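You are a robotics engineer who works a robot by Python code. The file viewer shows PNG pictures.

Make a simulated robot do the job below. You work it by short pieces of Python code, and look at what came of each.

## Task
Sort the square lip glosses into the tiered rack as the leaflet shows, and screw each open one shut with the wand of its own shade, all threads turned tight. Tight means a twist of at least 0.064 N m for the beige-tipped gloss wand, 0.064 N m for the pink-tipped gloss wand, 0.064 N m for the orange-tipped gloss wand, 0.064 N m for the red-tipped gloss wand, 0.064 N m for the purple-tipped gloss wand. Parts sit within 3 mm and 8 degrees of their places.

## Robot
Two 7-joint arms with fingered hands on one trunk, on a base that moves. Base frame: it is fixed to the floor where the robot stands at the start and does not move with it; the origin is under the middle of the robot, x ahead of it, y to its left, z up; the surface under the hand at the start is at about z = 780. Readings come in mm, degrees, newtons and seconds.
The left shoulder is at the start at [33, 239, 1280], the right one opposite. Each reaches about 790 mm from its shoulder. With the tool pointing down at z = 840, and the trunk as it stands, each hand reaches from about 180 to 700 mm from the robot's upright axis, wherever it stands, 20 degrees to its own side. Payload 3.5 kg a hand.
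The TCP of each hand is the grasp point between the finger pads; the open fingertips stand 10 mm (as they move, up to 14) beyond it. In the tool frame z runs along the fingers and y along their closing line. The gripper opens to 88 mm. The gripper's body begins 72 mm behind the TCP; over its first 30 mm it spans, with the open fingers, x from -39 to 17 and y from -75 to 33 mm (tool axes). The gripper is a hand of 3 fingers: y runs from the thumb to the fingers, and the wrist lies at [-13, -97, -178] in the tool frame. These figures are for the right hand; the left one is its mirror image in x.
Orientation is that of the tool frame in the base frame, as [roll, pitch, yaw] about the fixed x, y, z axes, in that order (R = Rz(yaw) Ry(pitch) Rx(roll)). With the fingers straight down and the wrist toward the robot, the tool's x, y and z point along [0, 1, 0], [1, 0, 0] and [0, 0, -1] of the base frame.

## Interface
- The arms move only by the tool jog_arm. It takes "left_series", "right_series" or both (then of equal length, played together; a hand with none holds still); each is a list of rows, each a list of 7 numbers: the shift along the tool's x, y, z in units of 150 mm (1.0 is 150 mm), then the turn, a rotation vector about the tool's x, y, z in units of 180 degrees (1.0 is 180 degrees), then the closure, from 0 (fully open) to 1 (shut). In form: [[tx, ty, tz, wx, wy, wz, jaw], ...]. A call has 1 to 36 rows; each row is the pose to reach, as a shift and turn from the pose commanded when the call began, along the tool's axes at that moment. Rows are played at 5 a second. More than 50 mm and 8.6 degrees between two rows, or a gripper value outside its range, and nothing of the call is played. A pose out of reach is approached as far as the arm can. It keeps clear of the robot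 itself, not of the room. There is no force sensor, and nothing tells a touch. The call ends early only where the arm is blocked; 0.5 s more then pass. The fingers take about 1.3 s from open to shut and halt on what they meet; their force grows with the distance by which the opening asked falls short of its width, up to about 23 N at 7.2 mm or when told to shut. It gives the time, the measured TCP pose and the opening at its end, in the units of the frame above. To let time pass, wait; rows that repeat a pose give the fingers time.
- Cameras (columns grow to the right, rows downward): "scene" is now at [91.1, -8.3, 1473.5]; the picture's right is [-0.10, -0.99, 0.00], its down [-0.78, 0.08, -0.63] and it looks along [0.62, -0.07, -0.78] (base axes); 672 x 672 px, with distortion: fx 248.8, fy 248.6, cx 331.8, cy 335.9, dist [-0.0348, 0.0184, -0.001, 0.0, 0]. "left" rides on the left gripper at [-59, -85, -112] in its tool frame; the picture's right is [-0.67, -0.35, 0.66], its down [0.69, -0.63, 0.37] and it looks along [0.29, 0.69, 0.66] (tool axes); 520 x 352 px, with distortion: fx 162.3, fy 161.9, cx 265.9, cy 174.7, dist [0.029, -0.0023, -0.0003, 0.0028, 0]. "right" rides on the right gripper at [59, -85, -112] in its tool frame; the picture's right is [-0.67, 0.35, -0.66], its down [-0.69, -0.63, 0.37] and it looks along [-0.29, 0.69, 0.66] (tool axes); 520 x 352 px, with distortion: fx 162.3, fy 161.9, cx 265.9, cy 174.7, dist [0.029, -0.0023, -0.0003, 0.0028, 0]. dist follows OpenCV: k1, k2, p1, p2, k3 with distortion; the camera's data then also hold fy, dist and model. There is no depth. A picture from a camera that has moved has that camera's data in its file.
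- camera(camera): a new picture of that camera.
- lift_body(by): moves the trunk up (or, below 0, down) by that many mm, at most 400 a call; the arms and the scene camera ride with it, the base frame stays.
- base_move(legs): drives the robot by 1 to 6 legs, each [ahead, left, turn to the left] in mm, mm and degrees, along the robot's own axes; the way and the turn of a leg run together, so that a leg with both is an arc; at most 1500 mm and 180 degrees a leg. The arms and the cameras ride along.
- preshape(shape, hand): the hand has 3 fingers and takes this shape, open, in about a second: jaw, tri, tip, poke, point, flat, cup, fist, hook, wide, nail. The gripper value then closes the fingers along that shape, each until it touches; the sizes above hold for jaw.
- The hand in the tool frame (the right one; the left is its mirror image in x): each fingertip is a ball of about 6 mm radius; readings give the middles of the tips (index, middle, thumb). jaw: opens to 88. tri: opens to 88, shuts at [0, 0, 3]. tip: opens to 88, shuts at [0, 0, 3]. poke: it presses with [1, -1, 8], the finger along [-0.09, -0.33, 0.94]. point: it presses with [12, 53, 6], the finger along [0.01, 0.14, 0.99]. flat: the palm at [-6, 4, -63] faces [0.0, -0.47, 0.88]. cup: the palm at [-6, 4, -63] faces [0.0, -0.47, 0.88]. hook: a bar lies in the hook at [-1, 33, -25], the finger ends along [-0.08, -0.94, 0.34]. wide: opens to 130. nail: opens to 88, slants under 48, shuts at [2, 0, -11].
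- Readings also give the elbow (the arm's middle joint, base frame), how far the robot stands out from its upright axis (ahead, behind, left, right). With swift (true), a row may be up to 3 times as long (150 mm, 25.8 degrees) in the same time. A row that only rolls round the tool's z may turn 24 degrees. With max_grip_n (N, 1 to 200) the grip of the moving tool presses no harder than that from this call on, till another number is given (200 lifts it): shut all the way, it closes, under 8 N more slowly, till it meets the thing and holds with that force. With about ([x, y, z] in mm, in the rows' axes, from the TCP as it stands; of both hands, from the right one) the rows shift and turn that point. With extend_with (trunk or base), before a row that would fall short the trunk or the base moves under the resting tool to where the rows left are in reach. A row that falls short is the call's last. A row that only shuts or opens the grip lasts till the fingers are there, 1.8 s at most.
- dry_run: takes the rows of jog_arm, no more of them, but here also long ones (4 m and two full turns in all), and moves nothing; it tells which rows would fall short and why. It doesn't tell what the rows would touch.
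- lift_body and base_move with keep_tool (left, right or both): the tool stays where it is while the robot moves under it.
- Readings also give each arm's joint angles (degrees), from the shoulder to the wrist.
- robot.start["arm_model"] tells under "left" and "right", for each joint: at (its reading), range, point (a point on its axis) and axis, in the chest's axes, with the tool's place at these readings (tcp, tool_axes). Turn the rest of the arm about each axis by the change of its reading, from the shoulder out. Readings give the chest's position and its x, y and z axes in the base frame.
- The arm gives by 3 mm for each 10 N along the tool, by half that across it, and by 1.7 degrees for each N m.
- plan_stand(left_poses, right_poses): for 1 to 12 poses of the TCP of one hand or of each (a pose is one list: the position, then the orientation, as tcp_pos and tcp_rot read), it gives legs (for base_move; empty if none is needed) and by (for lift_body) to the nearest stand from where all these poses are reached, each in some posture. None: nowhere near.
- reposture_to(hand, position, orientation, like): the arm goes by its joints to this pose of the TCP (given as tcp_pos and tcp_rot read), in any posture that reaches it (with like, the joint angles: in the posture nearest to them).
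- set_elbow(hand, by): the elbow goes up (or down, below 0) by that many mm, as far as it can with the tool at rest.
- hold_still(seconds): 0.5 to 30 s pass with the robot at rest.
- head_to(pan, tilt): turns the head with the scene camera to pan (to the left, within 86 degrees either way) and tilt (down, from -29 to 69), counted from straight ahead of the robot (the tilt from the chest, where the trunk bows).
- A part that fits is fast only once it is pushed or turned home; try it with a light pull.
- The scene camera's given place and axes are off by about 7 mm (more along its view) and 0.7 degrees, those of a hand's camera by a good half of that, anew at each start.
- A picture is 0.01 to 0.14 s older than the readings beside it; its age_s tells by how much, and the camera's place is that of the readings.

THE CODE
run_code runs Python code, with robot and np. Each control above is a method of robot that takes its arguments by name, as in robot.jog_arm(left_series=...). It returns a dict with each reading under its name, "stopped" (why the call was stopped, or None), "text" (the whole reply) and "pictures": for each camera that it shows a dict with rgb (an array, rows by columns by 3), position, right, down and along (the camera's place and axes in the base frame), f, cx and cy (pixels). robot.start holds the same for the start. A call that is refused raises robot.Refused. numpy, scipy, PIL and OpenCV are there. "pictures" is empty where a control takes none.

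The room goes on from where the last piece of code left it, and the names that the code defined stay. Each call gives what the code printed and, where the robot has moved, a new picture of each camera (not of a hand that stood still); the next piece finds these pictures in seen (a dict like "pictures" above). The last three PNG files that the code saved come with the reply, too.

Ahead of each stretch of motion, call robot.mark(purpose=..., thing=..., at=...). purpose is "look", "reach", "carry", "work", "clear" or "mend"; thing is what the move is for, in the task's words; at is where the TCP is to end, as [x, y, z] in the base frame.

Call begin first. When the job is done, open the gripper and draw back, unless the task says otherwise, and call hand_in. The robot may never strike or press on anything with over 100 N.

Request:
begin()

```text
The code runs in /workdir/runs/start0.
t: 0.0
left_tcp_pos: [544.4, 192.7, 1107.7]
left_tcp_rot: [-179.9, 0.0, 90.0]
left_grip_width: 87.8
left_shape: jaw
left_fingertips: [[-4.9, 48.8, 1.7], [9.6, 50.2, 3.4], [0.1, -50.3, 1.5]]
left_joint angles: [44.4, 10.7, 0.9, 102.2, 57.6, -135.3, 63.1]
left_elbow: [259.2, 263.8, 1075.3]
right_tcp_pos: [399.4, -226.1, 1063.6]
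right_tcp_rot: [179.9, -0.1, 89.9]
right_grip_width: 87.6
right_shape: jaw
right_fingertips: [[5.0, 48.9, 2.0], [-8.6, 50.3, 2.9], [0.0, -50.1, 1.0]]
right_joint angles: [22.4, -8.2, 10.9, 135.7, 60.0, -157.5, 57.5]
right_elbow: [150.5, -191.7, 999.8]
trunk travel left (down, up): [-350.0, 105.0]
robot x, y, heading: [-2.4, 0.2, -0.1]
stands out: [609.0, 230.0, 318.0, 306.0]
chest position: [-18.0, -0.4, 1275.6]
chest axes: [[0.9995, 0.0, -0.0329], [0.0, 1.0, -0.0001], [0.0329, 0.0001, 0.9995]]
head pan, tilt: [-5.9, 49.4]
at 0 s; pictures: scene, right, left
```

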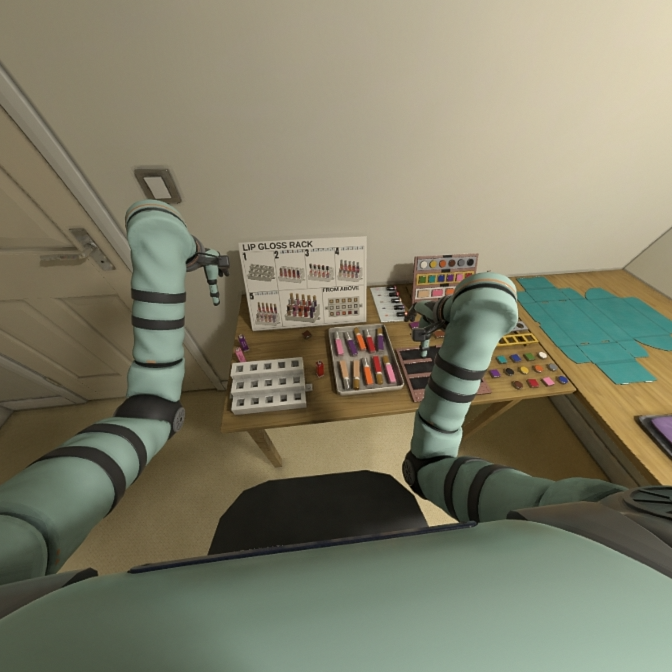

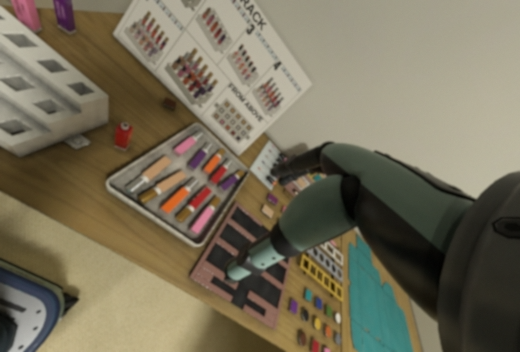

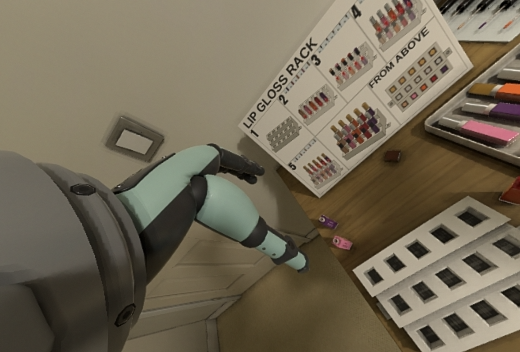

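```python
import numpy as np, cv2
from PIL import Image
print(robot.start.keys())
for k,v in robot.start.items():
    if k!='pictures': print(k, v if k!='text' else '')
P=robot.start['pictures']
for k in P:
    print(k,{a:(b if a!='rgb' else b.shape) for a,b in P[k].items()})
def crop(img,x0,y0,x1,y1,s,name):
    im=Image.fromarray(img[y0:y1,x0:x1]).resize(((x1-x0)*s,(y1-y0)*s),Image.LANCZOS); im.save(name)
crop(P['scene']['rgb'],220,225,420,425,6,'a.png')
crop(P['left']['rgb'],230,0,520,352,4,'b.png')
crop(P['right']['rgb'],0,0,320,260,4,'c.png')
```

```text
dict_keys(['stopped', 'text', 't', 'left_tcp_pos', 'left_tcp_rot', 'left_grip_width', 'left_shape', 'left_fingertips', 'left_joint angles', 'left_elbow', 'right_tcp_pos', 'right_tcp_rot', 'right_grip_width', 'right_shape', 'right_fingertips', 'right_joint angles', 'right_elbow', 'trunk travel left (down, up)', 'robot x, y, heading', 'stands out', 'chest position', 'chest axes', 'head pan, tilt', 'pictures', 'arm_model'])
stopped None
text 
t 0.0
left_tcp_pos [544.4, 192.7, 1107.7]
left_tcp_rot [-179.9, 0.0, 90.0]
left_grip_width 87.8
left_shape jaw
left_fingertips [[-4.9, 48.8, 1.7], [9.6, 50.2, 3.4], [0.1, -50.3, 1.5]]
left_joint angles [44.4, 10.7, 0.9, 102.2, 57.6, -135.3, 63.1]
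left_elbow [259.2, 263.8, 1075.3]
right_tcp_pos [399.4, -226.1, 1063.6]
right_tcp_rot [179.9, -0.1, 89.9]
right_grip_width 87.6
right_shape jaw
right_fingertips [[5.0, 48.9, 2.0], [-8.6, 50.3, 2.9], [0.0, -50.1, 1.0]]
right_joint angles [22.4, -8.2, 10.9, 135.7, 60.0, -157.5, 57.5]
right_elbow [150.5, -191.7, 999.8]
trunk travel left (down, up) [-350.0, 105.0]
robot x, y, heading [-2.4, 0.2, -0.1]
stands out [609.0, 230.0, 318.0, 306.0]
chest position [-18.0, -0.4, 1275.6]
chest axes [[0.9995, 0.0, -0.0329], [0.0, 1.0, -0.0001], [0.0329, 0.0001, 0.9995]]
head pan, tilt [-5.9, 49.4]
arm_model {'left': {'at': [44.42, 10.67, 0.88, 102.19, 57.58, -135.26, 63.13], 'range': [[-66.0, 170.0], [-23.0, 147.0], [-147.0, 147.0], [2.0, 144.0], [-164.0, 164.0], [-164.0, 164.0], [-172.0, 172.0]], 'point': [[37.2, 172.9, 1.2], [51.1, 238.6, 6.6], [114.1, 247.7, -57.5], [281.6, 263.5, -187.7], [356.0, 246.1, -129.7], [463.1, 205.5, 27.4], [497.6, 205.5, -15.4]], 'axis': [[0.0006, -0.9553, -0.2956], [0.7128, -0.2069, 0.6701], [-0.6969, -0.1014, 0.71], [-0.0681, -0.9761, -0.2062], [-0.5507, 0.2091, -0.8081], [-0.9151, -0.3914, -0.0966], [-0.6286, -0.0002, 0.7778]], 'slides': [False, False, False, False, False, False, False], 'tcp': [565.9, 192.8, -147.1], 'tool_axes': [[-0.0001, 1.0, 0.0002], [0.9994, 0.0001, 0.0339], [0.0339, 0.0002, -0.9994]]}, 'right': {'at': [22.44, -8.16, 10.88, 135.7, 59.96, -157.47, 57.49], 'range': [[-66.0, 170.0], [-23.0, 147.0], [-147.0, 147.0], [2.0, 144.0], [-164.0, 164.0], [-164.0, 164.0], [-172.0, 172.0]], 'point': [[37.2, -173.2, 1.1], [44.8, -240.1, 2.6], [76.2, -225.4, -80.9], [176.4, -193.4, -265.8], [239.9, -207.0, -195.3], [319.0, -239.7, -20.7], [353.6, -239.7, -63.5]], 'axis': [[-0.0006, -0.9554, 0.2954], [-0.9235, -0.1128, -0.3666], [0.3469, 0.1623,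 -0.9237], [-0.0136, -0.9839, -0.178], [0.4067, -0.1681, 0.898], [0.8822, -0.4655, 0.0703], [0.6289, -0.0001, -0.7775]], 'slides': [False, False, False, False, False, False, False], 'tcp': [421.9, -227.0, -195.1], 'tool_axes': [[0.0001, 1.0, -0.0001], [0.9994, -0.0001, 0.0343], [0.0343, -0.0001, -0.9994]]}}
scene {'position': array([  91.1,   -8.3, 1473.5]), 'right': array([-0.1022, -0.9948,  0.0035]), 'down': array([-0.7759,  0.0775, -0.626 ]), 'along': array([ 0.6225, -0.0667, -0.7798]), 'f': 248.8, 'cx': 331.8, 'cy': 335.9, 'fy': 248.6, 'dist': array([-0.0348,  0.0184, -0.001 ,  0.    ,  0.    ]), 'model': 'radial', 'age_s': 0.016, 'rgb': (672, 672, 3)}
right {'position': array([ 314.8, -166.8, 1176.1]), 'right': array([ 0.3497, -0.6692,  0.6557]), 'down': array([-0.6305, -0.6858, -0.3636]), 'along': array([ 0.6929, -0.2863, -0.6618]), 'f': 162.3, 'cx': 265.9, 'cy': 174.7, 'fy': 161.9, 'dist': array([ 0.029 , -0.0023, -0.0003,  0.0028,  0.    ]), 'model': 'radial', 'age_s': 0.031, 'rgb': (352, 520, 3)}
left {'position': array([ 458.9,  133.9, 1220.1]), 'right': array([-0.3495, -0.6698, -0.6551]), 'down': array([-0.629 ,  0.6859, -0.3659]), 'along': array([ 0.6945,  0.2841, -0.6611]), 'f': 162.3, 'cx': 265.9, 'cy': 174.7, 'fy': 161.9, 'dist': array([ 0.029 , -0.0023, -0.0003,  0.0028,  0.    ]), 'model': 'radial', 'age_s': 0.022, 'rgb': (352, 520, 3)}
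at 0 s; pictures: a.png, b.png, c.png
```

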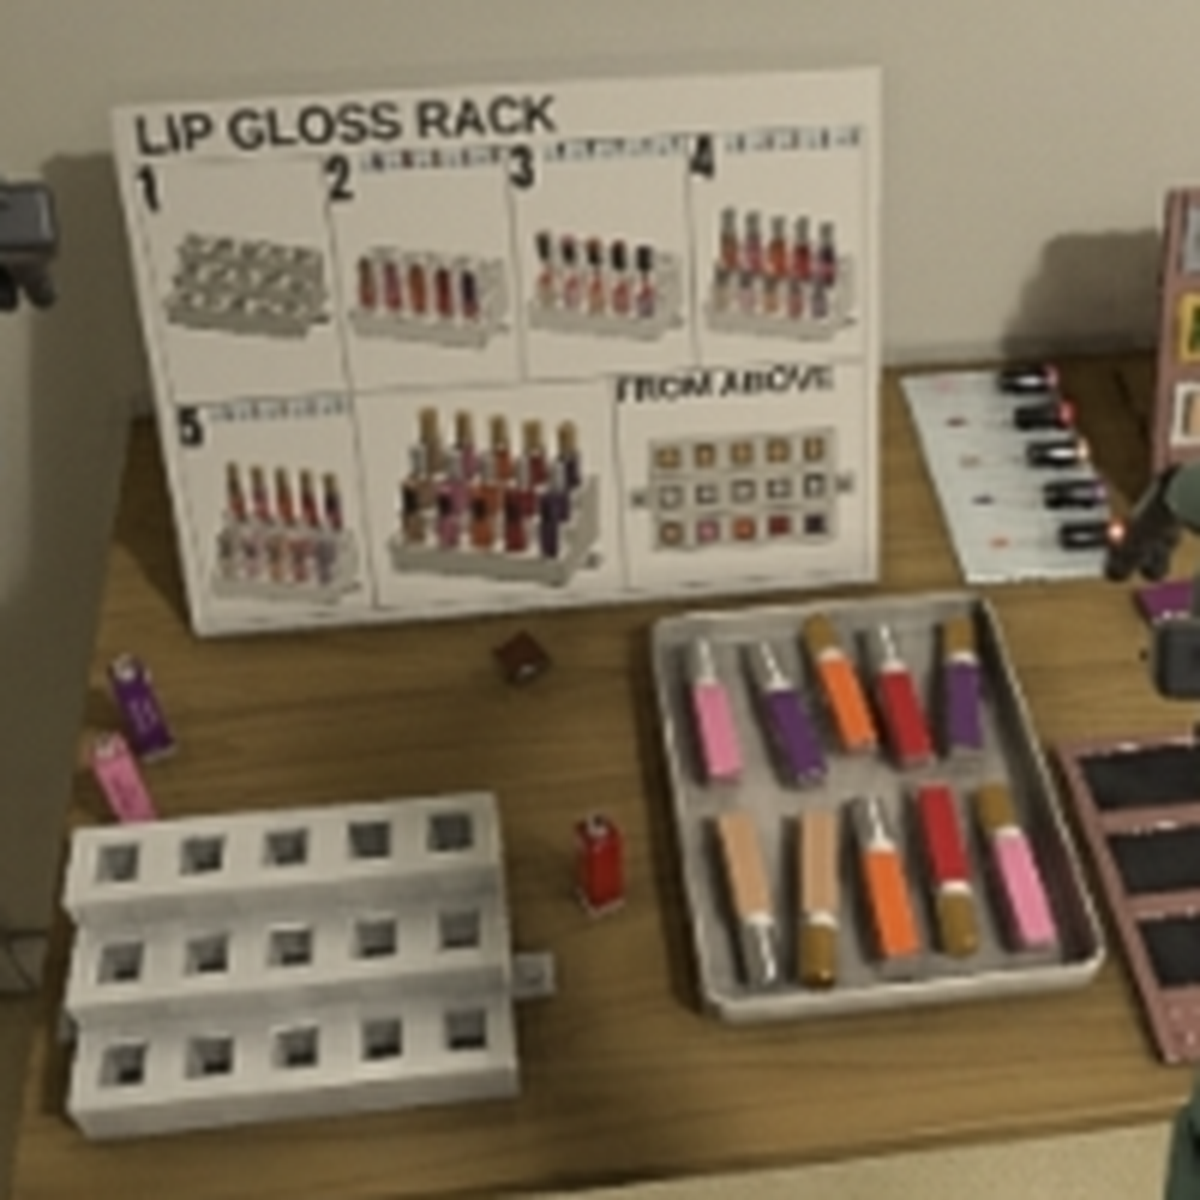

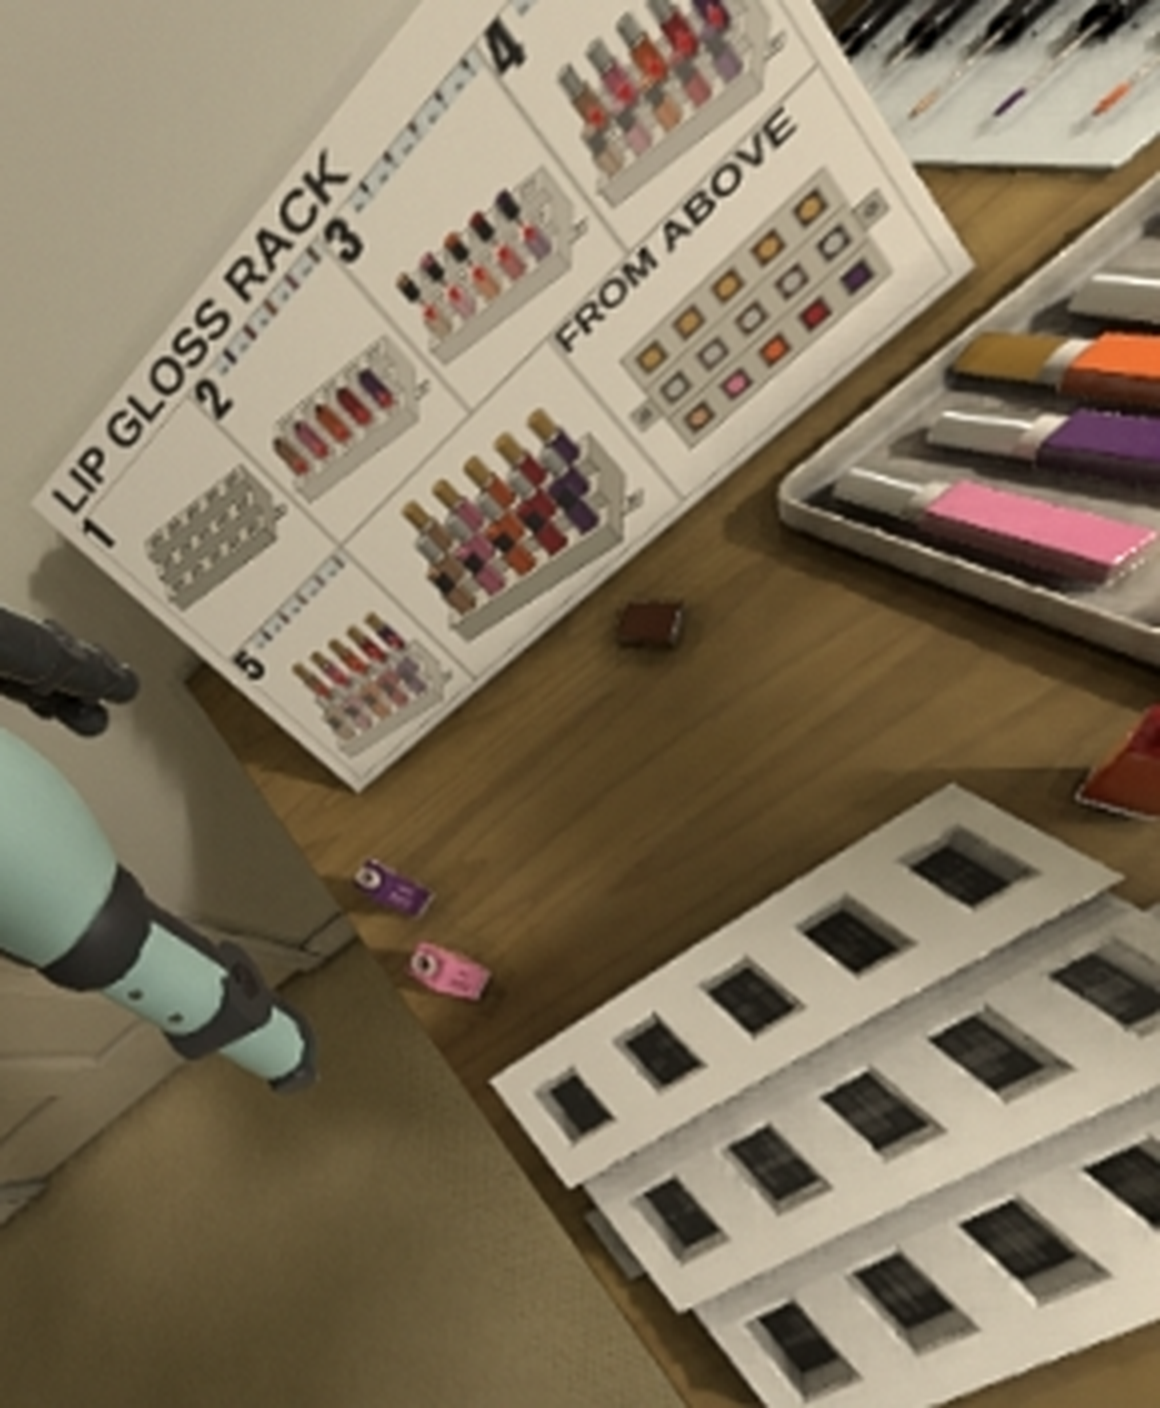

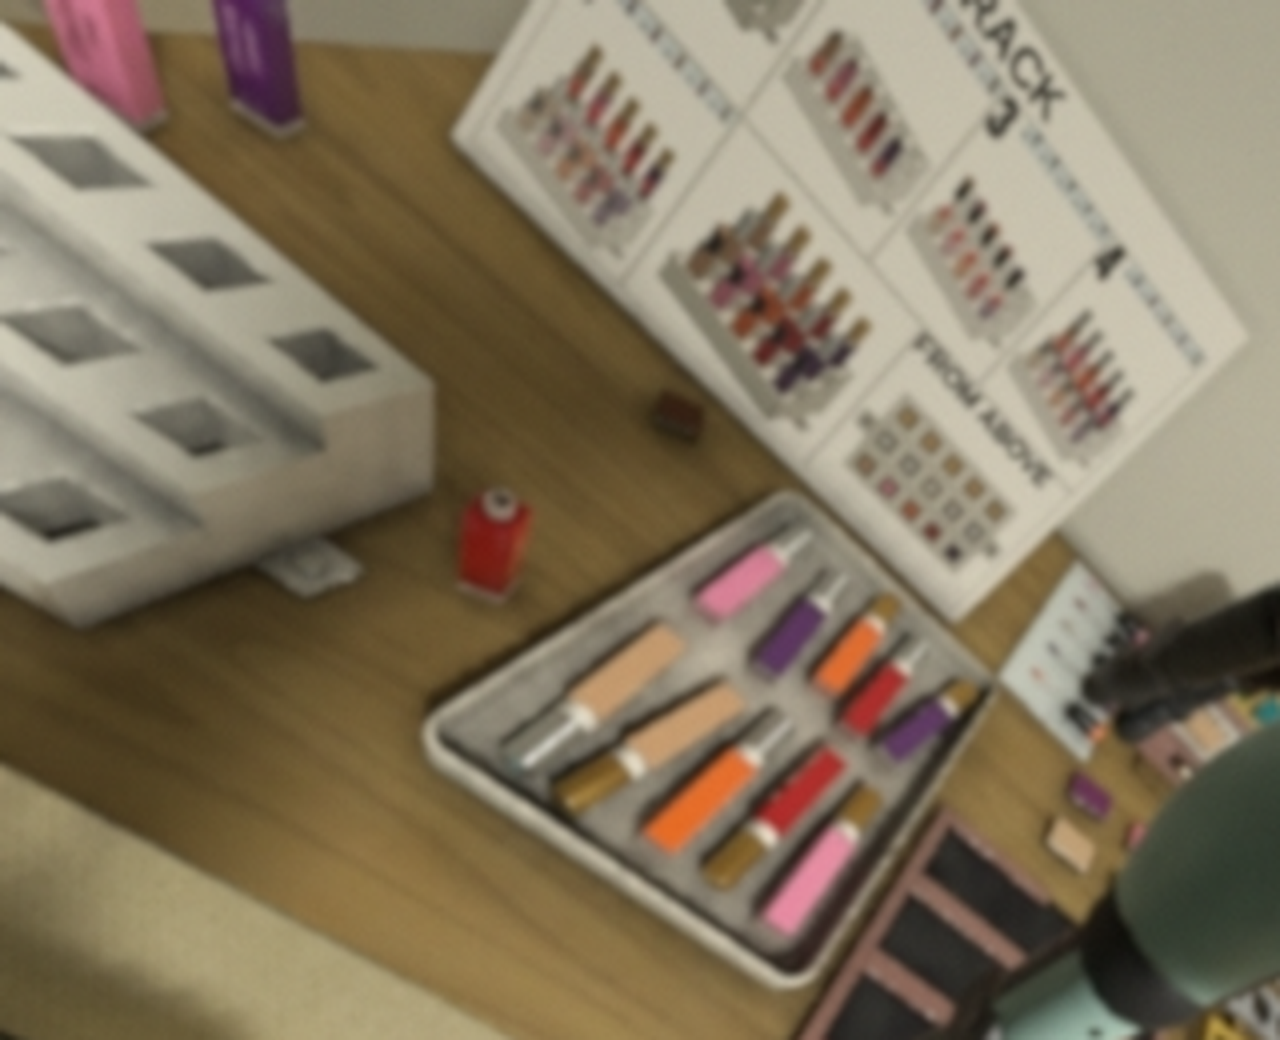

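```python
crop(P['scene']['rgb'],360,235,600,435,5,'a.png')
crop(P['right']['rgb'],180,110,420,352,5,'b.png')
crop(P['scene']['rgb'],100,200,340,440,5,'c.png')
```

```text
at 0 s; pictures: a.png, b.png, c.png
```

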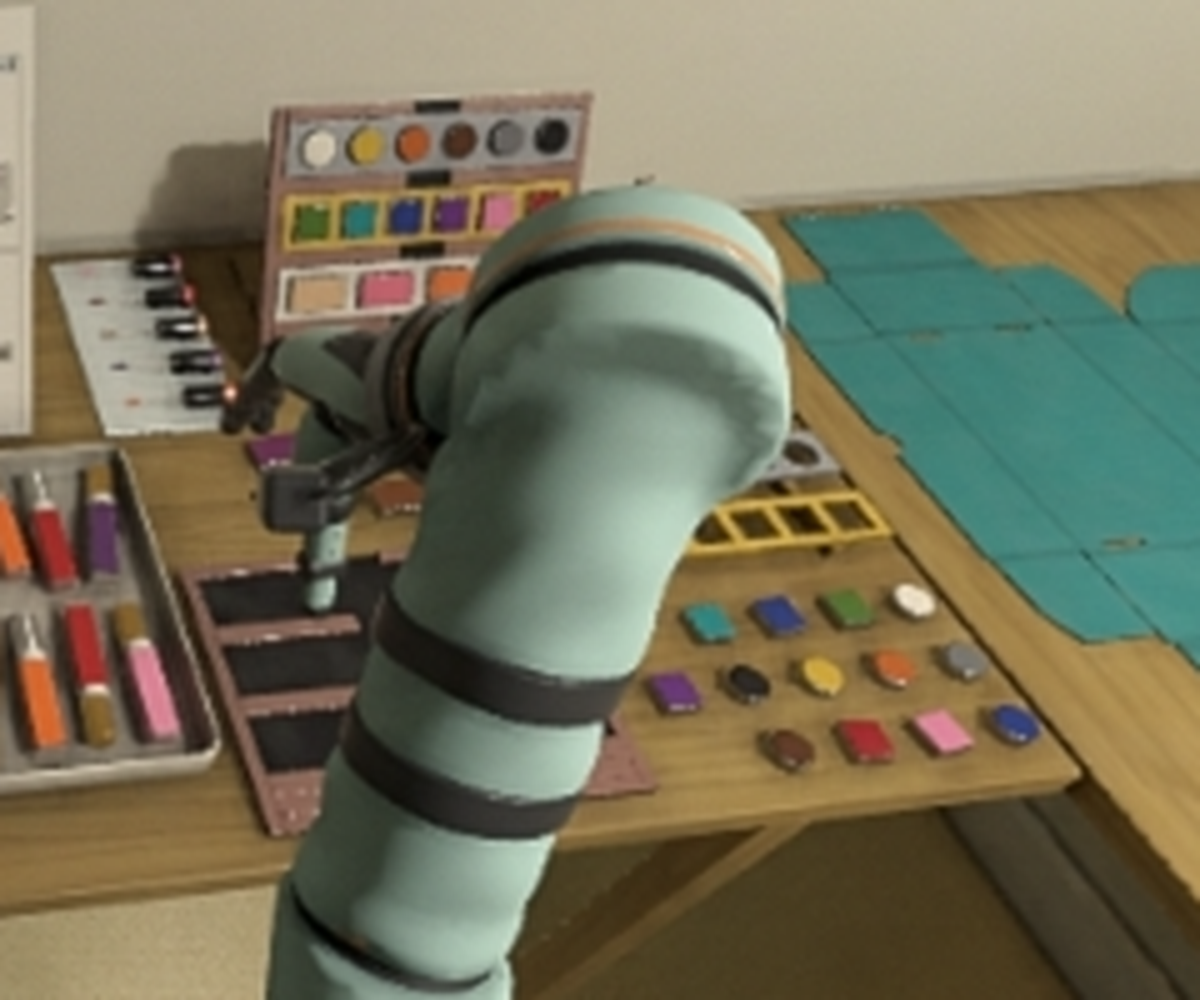

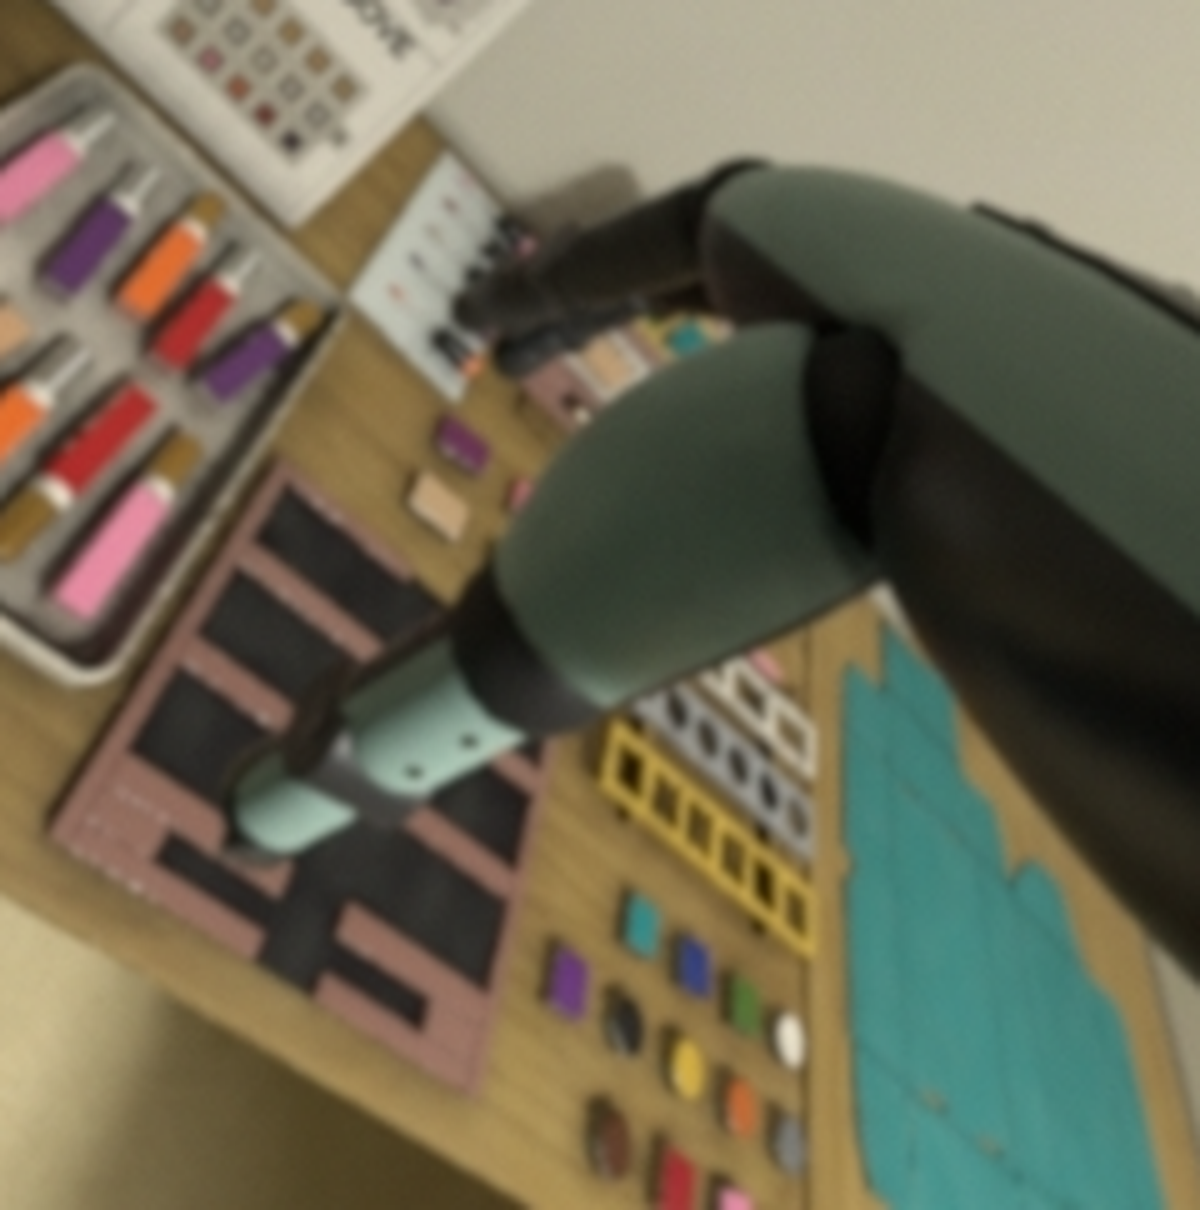

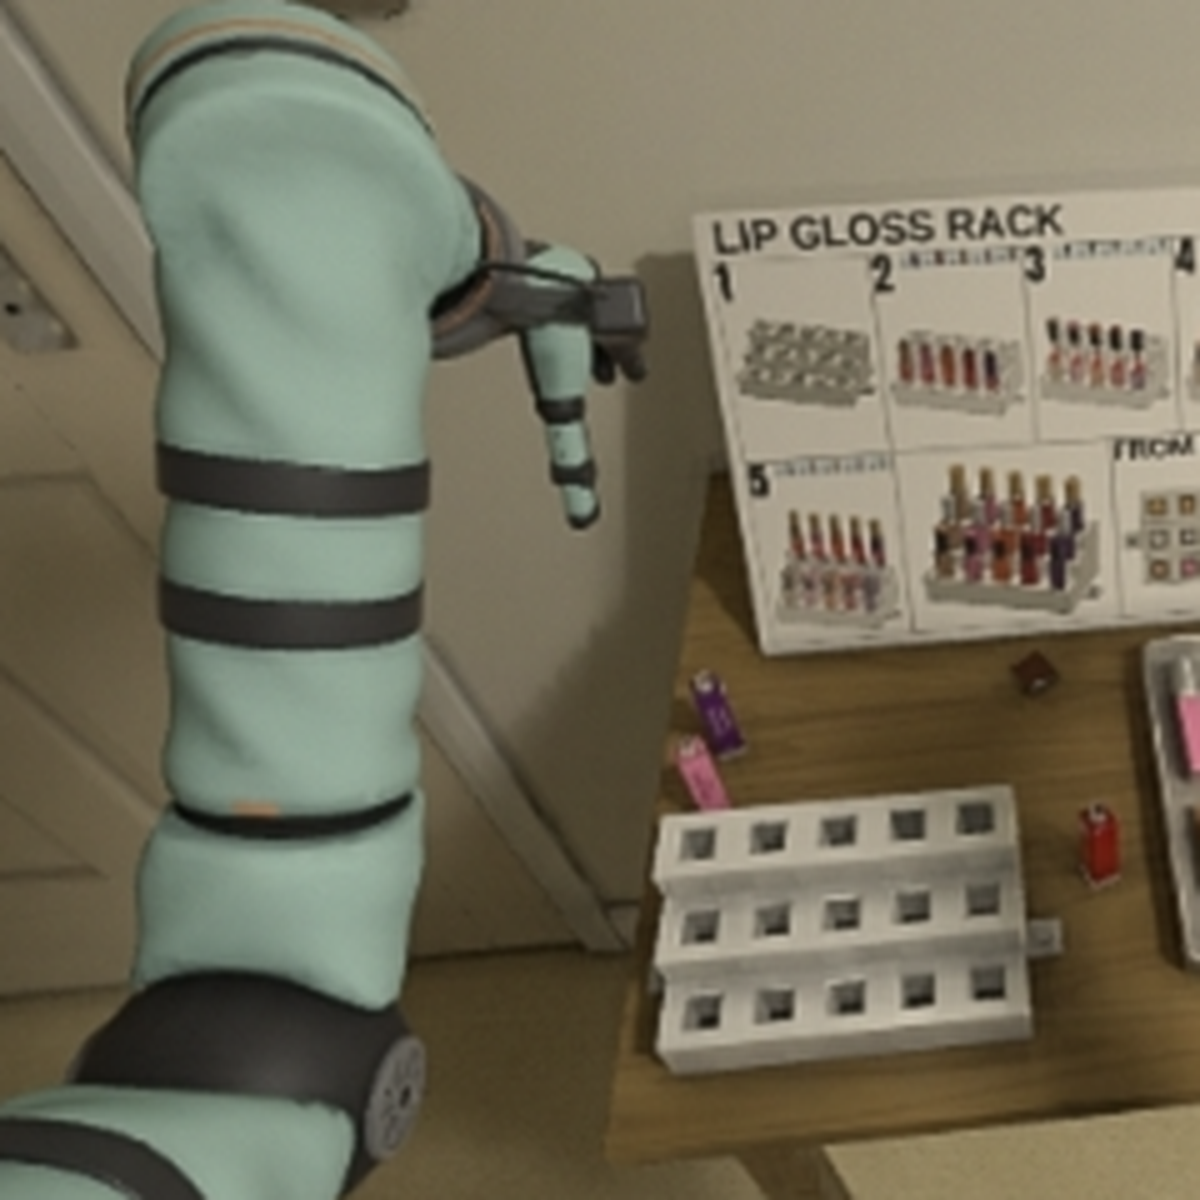

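```python
from scipy.spatial.transform import Rotation as Rot
from scipy.optimize import least_squares
np.set_printoptions(precision=2,suppress=True,linewidth=160)
def Kd(p): return np.array([[p['f'],0,p['cx']],[0,p['fy'],p['cy']],[0,0,1.]]),np.array(p['dist'],float)
def Rc(p):
    M=np.array([p['right'],p['down'],p['along']],float).T
    u,s,vt=np.linalg.svd(M); return u@vt
def ray(p,uv):
    K,d=Kd(p)
    xy=cv2.undistortPointsIter(np.array(uv,float).reshape(-1,1,2),K,d,None,None,(cv2.TERM_CRITERIA_COUNT|cv2.TERM_CRITERIA_EPS,50,1e-9)).reshape(-1,2)
    v=np.c_[xy,np.ones(len(xy))]@Rc(p).T
    return v/np.linalg.norm(v,axis=1,keepdims=True)
def proj(p,X):
    K,d=Kd(p); X=np.array(X,float).reshape(-1,3)
    c=(X-p['position'])@Rc(p)
    return cv2.projectPoints(c,np.zeros(3),np.zeros(3),K,d)[0].reshape(-1,2)
def onz(p,uv,z):
    v=ray(p,uv); t=(z-p['position'][2])/v[:,2]
    return p['position']+v*t[:,None]
def tri(obs):
    A=np.zeros((3,3));b=np.zeros(3)
    for p,uv in obs:
        v=ray(p,uv)[0];M=np.eye(3)-np.outer(v,v);A+=M;b+=M@p['position']
    X=np.linalg.solve(A,b)
    return X,[np.round(proj(p,X)[0]-uv,1) for p,uv in obs]
def cs(x0,y0,s): return lambda u,v:np.array([x0+(u+.5)/s-.5,y0+(v+.5)/s-.5])
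S=cs(220,225,6);L=cs(230,0,4);R_=cs(0,0,4)
ps,pl,pr=P['scene'],P['left'],P['right']
pts={'rack back right top':[(ps,S(495,793)),(pl,L(953,785)),(pr,R_(432,381))],
'rack back left top':[(ps,S(75,830)),(pl,L(491,1081))],
'hole b5':[(ps,S(450,832)),(pl,L(968,868)),(pr,R_(323,353))],
'hole b4':[(ps,S(369,840)),(pl,L(855,935)),(pr,R_(208,264))],
'hole b3':[(ps,S(285,847)),(pl,L(752,997)),(pr,R_(83,162))],
'hole b1':[(ps,S(117,862)),(pl,L(575,1103))],
'hole m4':[(ps,S(375,938)),(pl,L(998,1058)),(pr,R_(70,333))],
'hole m1':[(ps,S(119,962)),(pl,L(683,1218))],
'hole m5':[(ps,S(459,930)),(pr,R_(197,427))],
'hole f5':[(ps,S(465,1029)),(pr,R_(60,508))],
'hole f1':[(ps,S(123,1063)),(pl,L(803,1347))],
'red top':[(ps,S(598,826)),(pr,R_(499,500))],
'purple top':[(ps,S(124,667)),(pl,L(368,878))],
'pink top':[(ps,S(106,745)),(pl,L(425,964))],
'brown':[(ps,S(521,654)),(pl,L(650,621)),(pr,R_(678,410))],
'leaf BL':[(ps,S(197,636)),(pl,L(358,792)),(pr,R_(452,137))],
'leaf BR':[(ps,S(878,581)),(pl,L(973,266)),(pr,R_(955,620))],
'leaf TR':[(ps,S(880,68)),(pr,R_(1248,335))],
'leaf TL':[(ps,S(112,108)),(pl,L(32,505))],
}
for k,o in pts.items(): print(k,*tri(o))
print('table',onz(ps,[S(130,420),S(20,1190)],780), onz(ps,[[223,432],[576,390],[516,277]],780))
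print('tray',onz(ps,[S(655,620),S(985,595),S(1100,975),S(710,1000)],800))
print('wands',onz(ps,[S(1028,380),S(1040,415),S(1055,453),S(1075,493),S(1090,533),S(940,385),S(1000,542)],788))
```

```text
rack back right top [508.01  31.64 857.78] [array([1.2, 1.1]), array([-1.5,  0.5]), array([ 0.4, -2.3])]
rack back left top [501.31 231.71 871.45] [array([ 1. , -0.1]), array([-1.1,  1.1])]
hole b5 [486.47  52.84 857.95] [array([1.6, 1.3]), array([-2.1,  0.8]), array([ 0.4, -3.1])]
hole b4 [485.38  92.1  857.64] [array([1.6, 1.5]), array([-1.7,  0.8]), array([ 1. , -3.2])]
hole b3 [484.87 132.1  857.68] [array([1.6, 1.6]), array([-1.8,  0.5]), array([ 0.8, -3.5])]
hole b1 [481.44 208.89 871.68] [array([ 1.2, -0.2]), array([-1.3,  1.5])]
hole m4 [443.23  91.9  836.07] [array([1.5, 1.6]), array([-1.8,  0. ]), array([ 0.6, -3.7])]
hole m1 [440.41 208.36 850.21] [array([ 1.4, -0.3]), array([-1.6,  1.9])]
hole m5 [446.89  54.83 829.46] [array([0.7, 1.8]), array([ 2.3, -3.1])]
hole f5 [404.93  54.12 807.74] [array([1. , 1.9]), array([ 2.3, -3.9])]
hole f1 [400.44 208.03 827.56] [array([ 1.5, -0.3]), array([-1.8,  2.1])]
red top [495.04 -15.27 839.88] [array([0.4, 1.2]), array([ 1.3, -1.6])]
purple top [602.28 222.39 869.82] [array([ 0.7, -0.2]), array([-0.5,  0.7])]
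pink top [553.05 225.21 868.65] [array([ 0.8, -0.1]), array([-0.7,  0.9])]
brown [654.64  17.27 786.94] [array([1.4, 0.8]), array([-1.1,  0.8]), array([ 0.2, -1.5])]
leaf BL [696.51 214.64 775.34] [array([1.1, 1.1]), array([-1. ,  0.3]), array([ 0.4, -1.3])]
leaf BR [ 700.62 -209.05  781.68] [array([ 1.9, -0.3]), array([-1. ,  1.2]), array([-1.1, -1.2])]
leaf TR [ 844.47 -205.01 1045.28] [array([ 1.1, -0.6]), array([-1.3, -0.5])]
leaf TL [ 854.41  215.86 1037.59] [array([0.2, 0.1]), array([-0.3,  0. ])]
table [[900.1  282.95 780.  ]
 [362.91 268.62 780.  ]] [[ 337.23  264.27  780.  ]
 [ 354.65 -797.94  780.  ]
 [ 900.27 -928.63  780.  ]]
tray [[ 666.13  -58.82  800.  ]
 [ 666.17 -258.91  800.  ]
 [ 411.84 -257.64  800.  ]
 [ 418.39  -62.44  800.  ]]
wands [[ 870.79 -340.39  788.  ]
 [ 834.28 -339.42  788.  ]
 [ 796.3  -339.74  788.  ]
 [ 757.91 -342.83  788.  ]
 [ 721.62 -342.6   788.  ]
 [ 871.44 -277.71  788.  ]
 [ 719.5  -283.32  788.  ]]
at 0 s; pictures: none, as the robot has not moved
```

```python
AM=robot.start['arm_model']
def rpy2R(r): return Rot.from_euler('xyz',r,degrees=True).as_matrix()
def R2rpy(R): return Rot.from_matrix(R).as_euler('xyz',degrees=True)
def rv(axis,deg):
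    a=np.array(axis,float); return Rot.from_rotvec(a/np.linalg.norm(a)*np.radians(deg)).as_matrix()
Rdown=np.array([[0,1,0],[1,0,0],[0,0,-1.]]).T
def pose(p,R): return [float(x) for x in list(p)+list(R2rpy(R))]
for name,kw in {'far wand down':dict(right_poses=[pose([870,-340,790],Rdown)]),
 'far wand tilt':dict(right_poses=[pose([870,-340,790],rv([1,0,0],40)@Rdown)]),
 'near wand tilt':dict(right_poses=[pose([720,-340,790],rv([1,0,0],40)@Rdown)]),
 'far wand tilt+rack':dict(right_poses=[pose([870,-340,790],rv([1,0,0],40)@Rdown),pose([402,170,950],rv([1,0,0],-50)@Rdown)]),
 'left purple':dict(left_poses=[pose([602,222,850],Rdown),pose([402,53,860],Rdown)]),
 }.items():
    try:
        r=robot.plan_stand(**kw); print(name, r['text'] if isinstance(r,dict) else r)
    except Exception as e: print(name,'ERR',e)
print(onz(ps,[[489,271]],860),onz(ps,[[489,271]],780))
# rectified leaflet
def rectify(p,O,U,V,w,h,s):
    uu,vv=np.meshgrid(np.arange(int(w*s))/s,np.arange(int(h*s))/s)
    X=np.array(O)+uu[...,None]*np.array(U)+vv[...,None]*np.array(V)
    m=proj(p,X.reshape(-1,3)).reshape(uu.shape+(2,)).astype(np.float32)
    return cv2.remap(p['rgb'],m[...,0],m[...,1],cv2.INTER_CUBIC)
V=np.array([696-852,0,778-1040.]);h=np.linalg.norm(V);V/=h
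Image.fromarray(rectify(pl,[852,220,1040],[0,-1,0],V,435,h+10,3.2)).save('a.png')
```

```text
far wand down legs: [[225.0, -75.0, 0.0]]
by: -200.0
far wand tilt legs: [[150.0, -75.0, 0.0], [0.0, 0.0, 15.0]]
by: -300.0
near wand tilt legs: [[75.0, 0.0, 0.0]]
by: -300.0
far wand tilt+rack legs: [[150.0, -75.0, 0.0], [0.0, 0.0, 60.0]]
by: -200.0
left purple legs: []
by: -100.0
[[ 854.18 -732.78  860.  ]] [[ 953.68 -827.25  780.  ]]
at 0 s; pictures: scene, a.png
```

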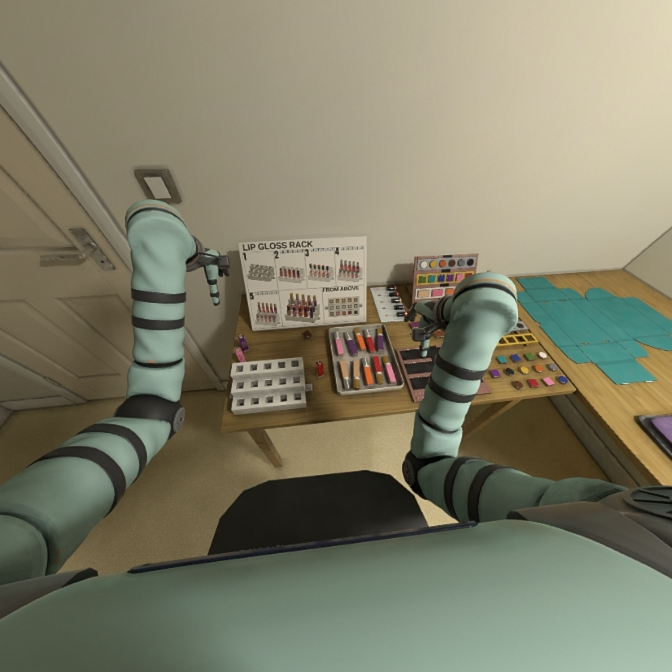

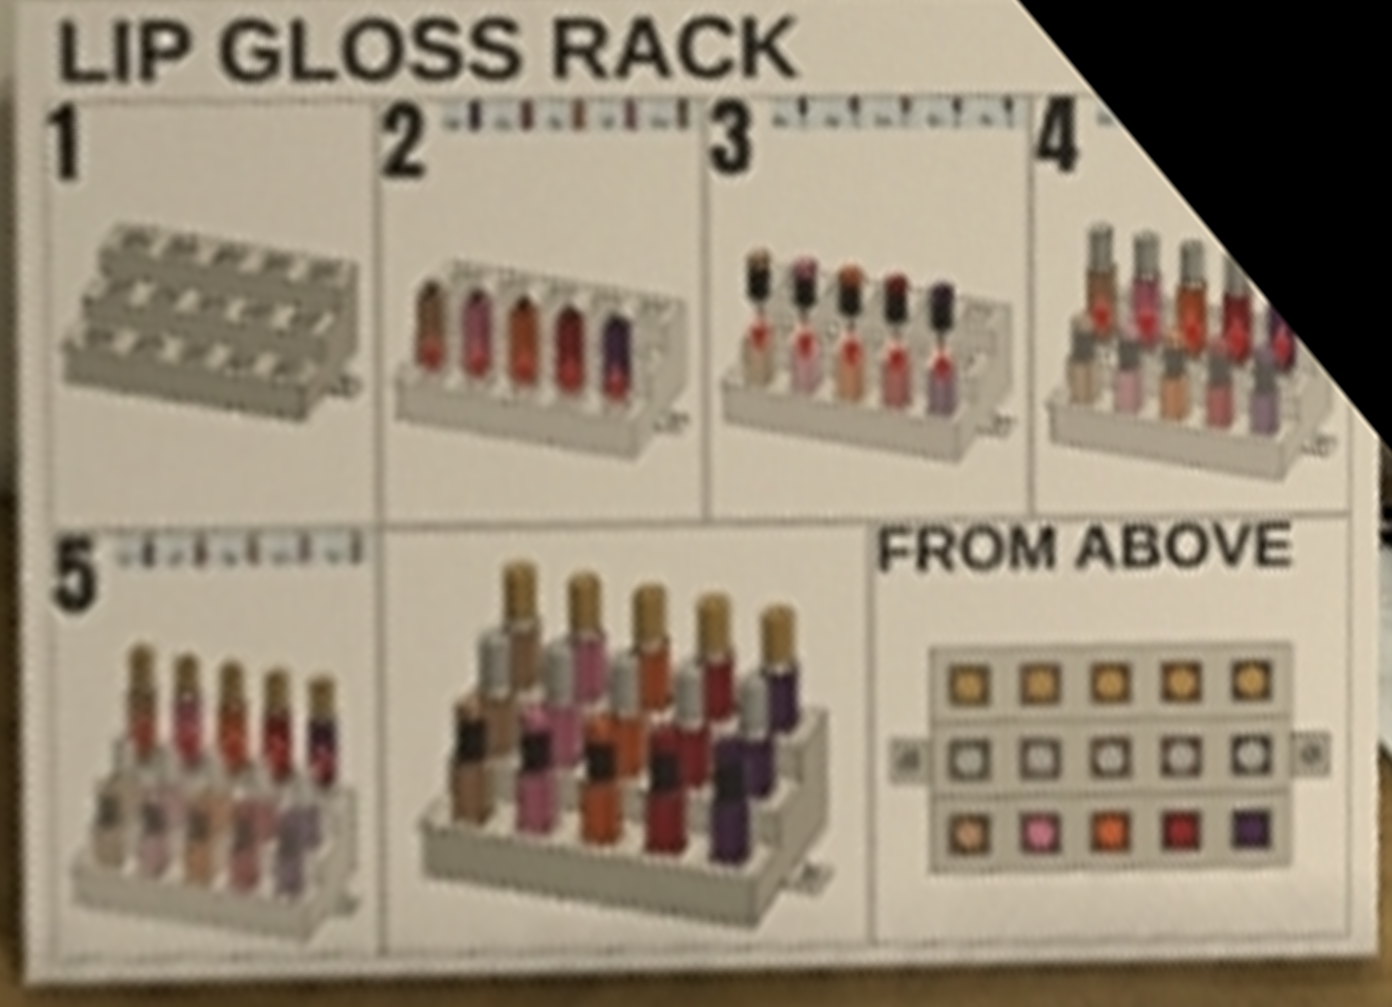

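```python
def topview(p,x0,x1,y0,y1,z,s):
    # picture up = +x, left = +y
    return rectify(p,[x1,y1,z],[0,-1,0],[-1,0,0],y1-y0,x1-x0,s)
def grid(img,x0,x1,y0,y1,s,step=20):
    img=img.copy()
    for x in range(int(np.ceil(x0/step))*step,int(x1),step):
        v=int(round((x1-x)*s)); cv2.line(img,(0,v),(8,v),(0,255,255),1); cv2.putText(img,str(x),(10,v+4),0,0.4,(0,255,255),1)
    for y in range(int(np.ceil(y0/step))*step,int(y1),step):
        u=int(round((y1-y)*s)); cv2.line(img,(u,0),(u,8),(0,255,255),1); cv2.putText(img,str(y),(u-12,20),0,0.4,(0,255,255),1)
    return img
def tv(p,x0,x1,y0,y1,z,s,step=20): return grid(topview(p,x0,x1,y0,y1,z,s),x0,x1,y0,y1,s,step)
def save(imgs,name,axis=1):
    if not isinstance(imgs,list): imgs=[imgs]
    m=max(i.shape[1-axis] for i in imgs)
    out=[np.pad(i,((0,m-i.shape[0]) if axis==1 else (0,4),(0,4) if axis==1 else (0,m-i.shape[1]),(0,0))) for i in imgs]
    Image.fromarray(np.concatenate(out,axis)).save(name)
save([tv(p,520,660,180,280,780,4) for p in (ps,pl,pr)],'a.png')
save([tv(p,460,580,-60,40,780,4) for p in (ps,pl,pr)],'b.png')
save([tv(ps,330,930,-420,300,790,1.8,50)],'c.png')
r=robot.dry_run(left_series=[[0,0,1.2,0,0,0,0.5]]); print(r.keys(), r['text'])
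```

```text
dict_keys(['stopped', 'text', 'every row is in reach', 'left fingertips at the last pose, as now bent (base frame)', 'pictures']) every row is in reach
left fingertips at the last pose, as now bent (base frame): [[593.0, 188.0, 927.0], [594.0, 202.0, 926.0], [494.0, 193.0, 928.0]]
at 0 s; pictures: scene, a.png, b.png, c.png
```

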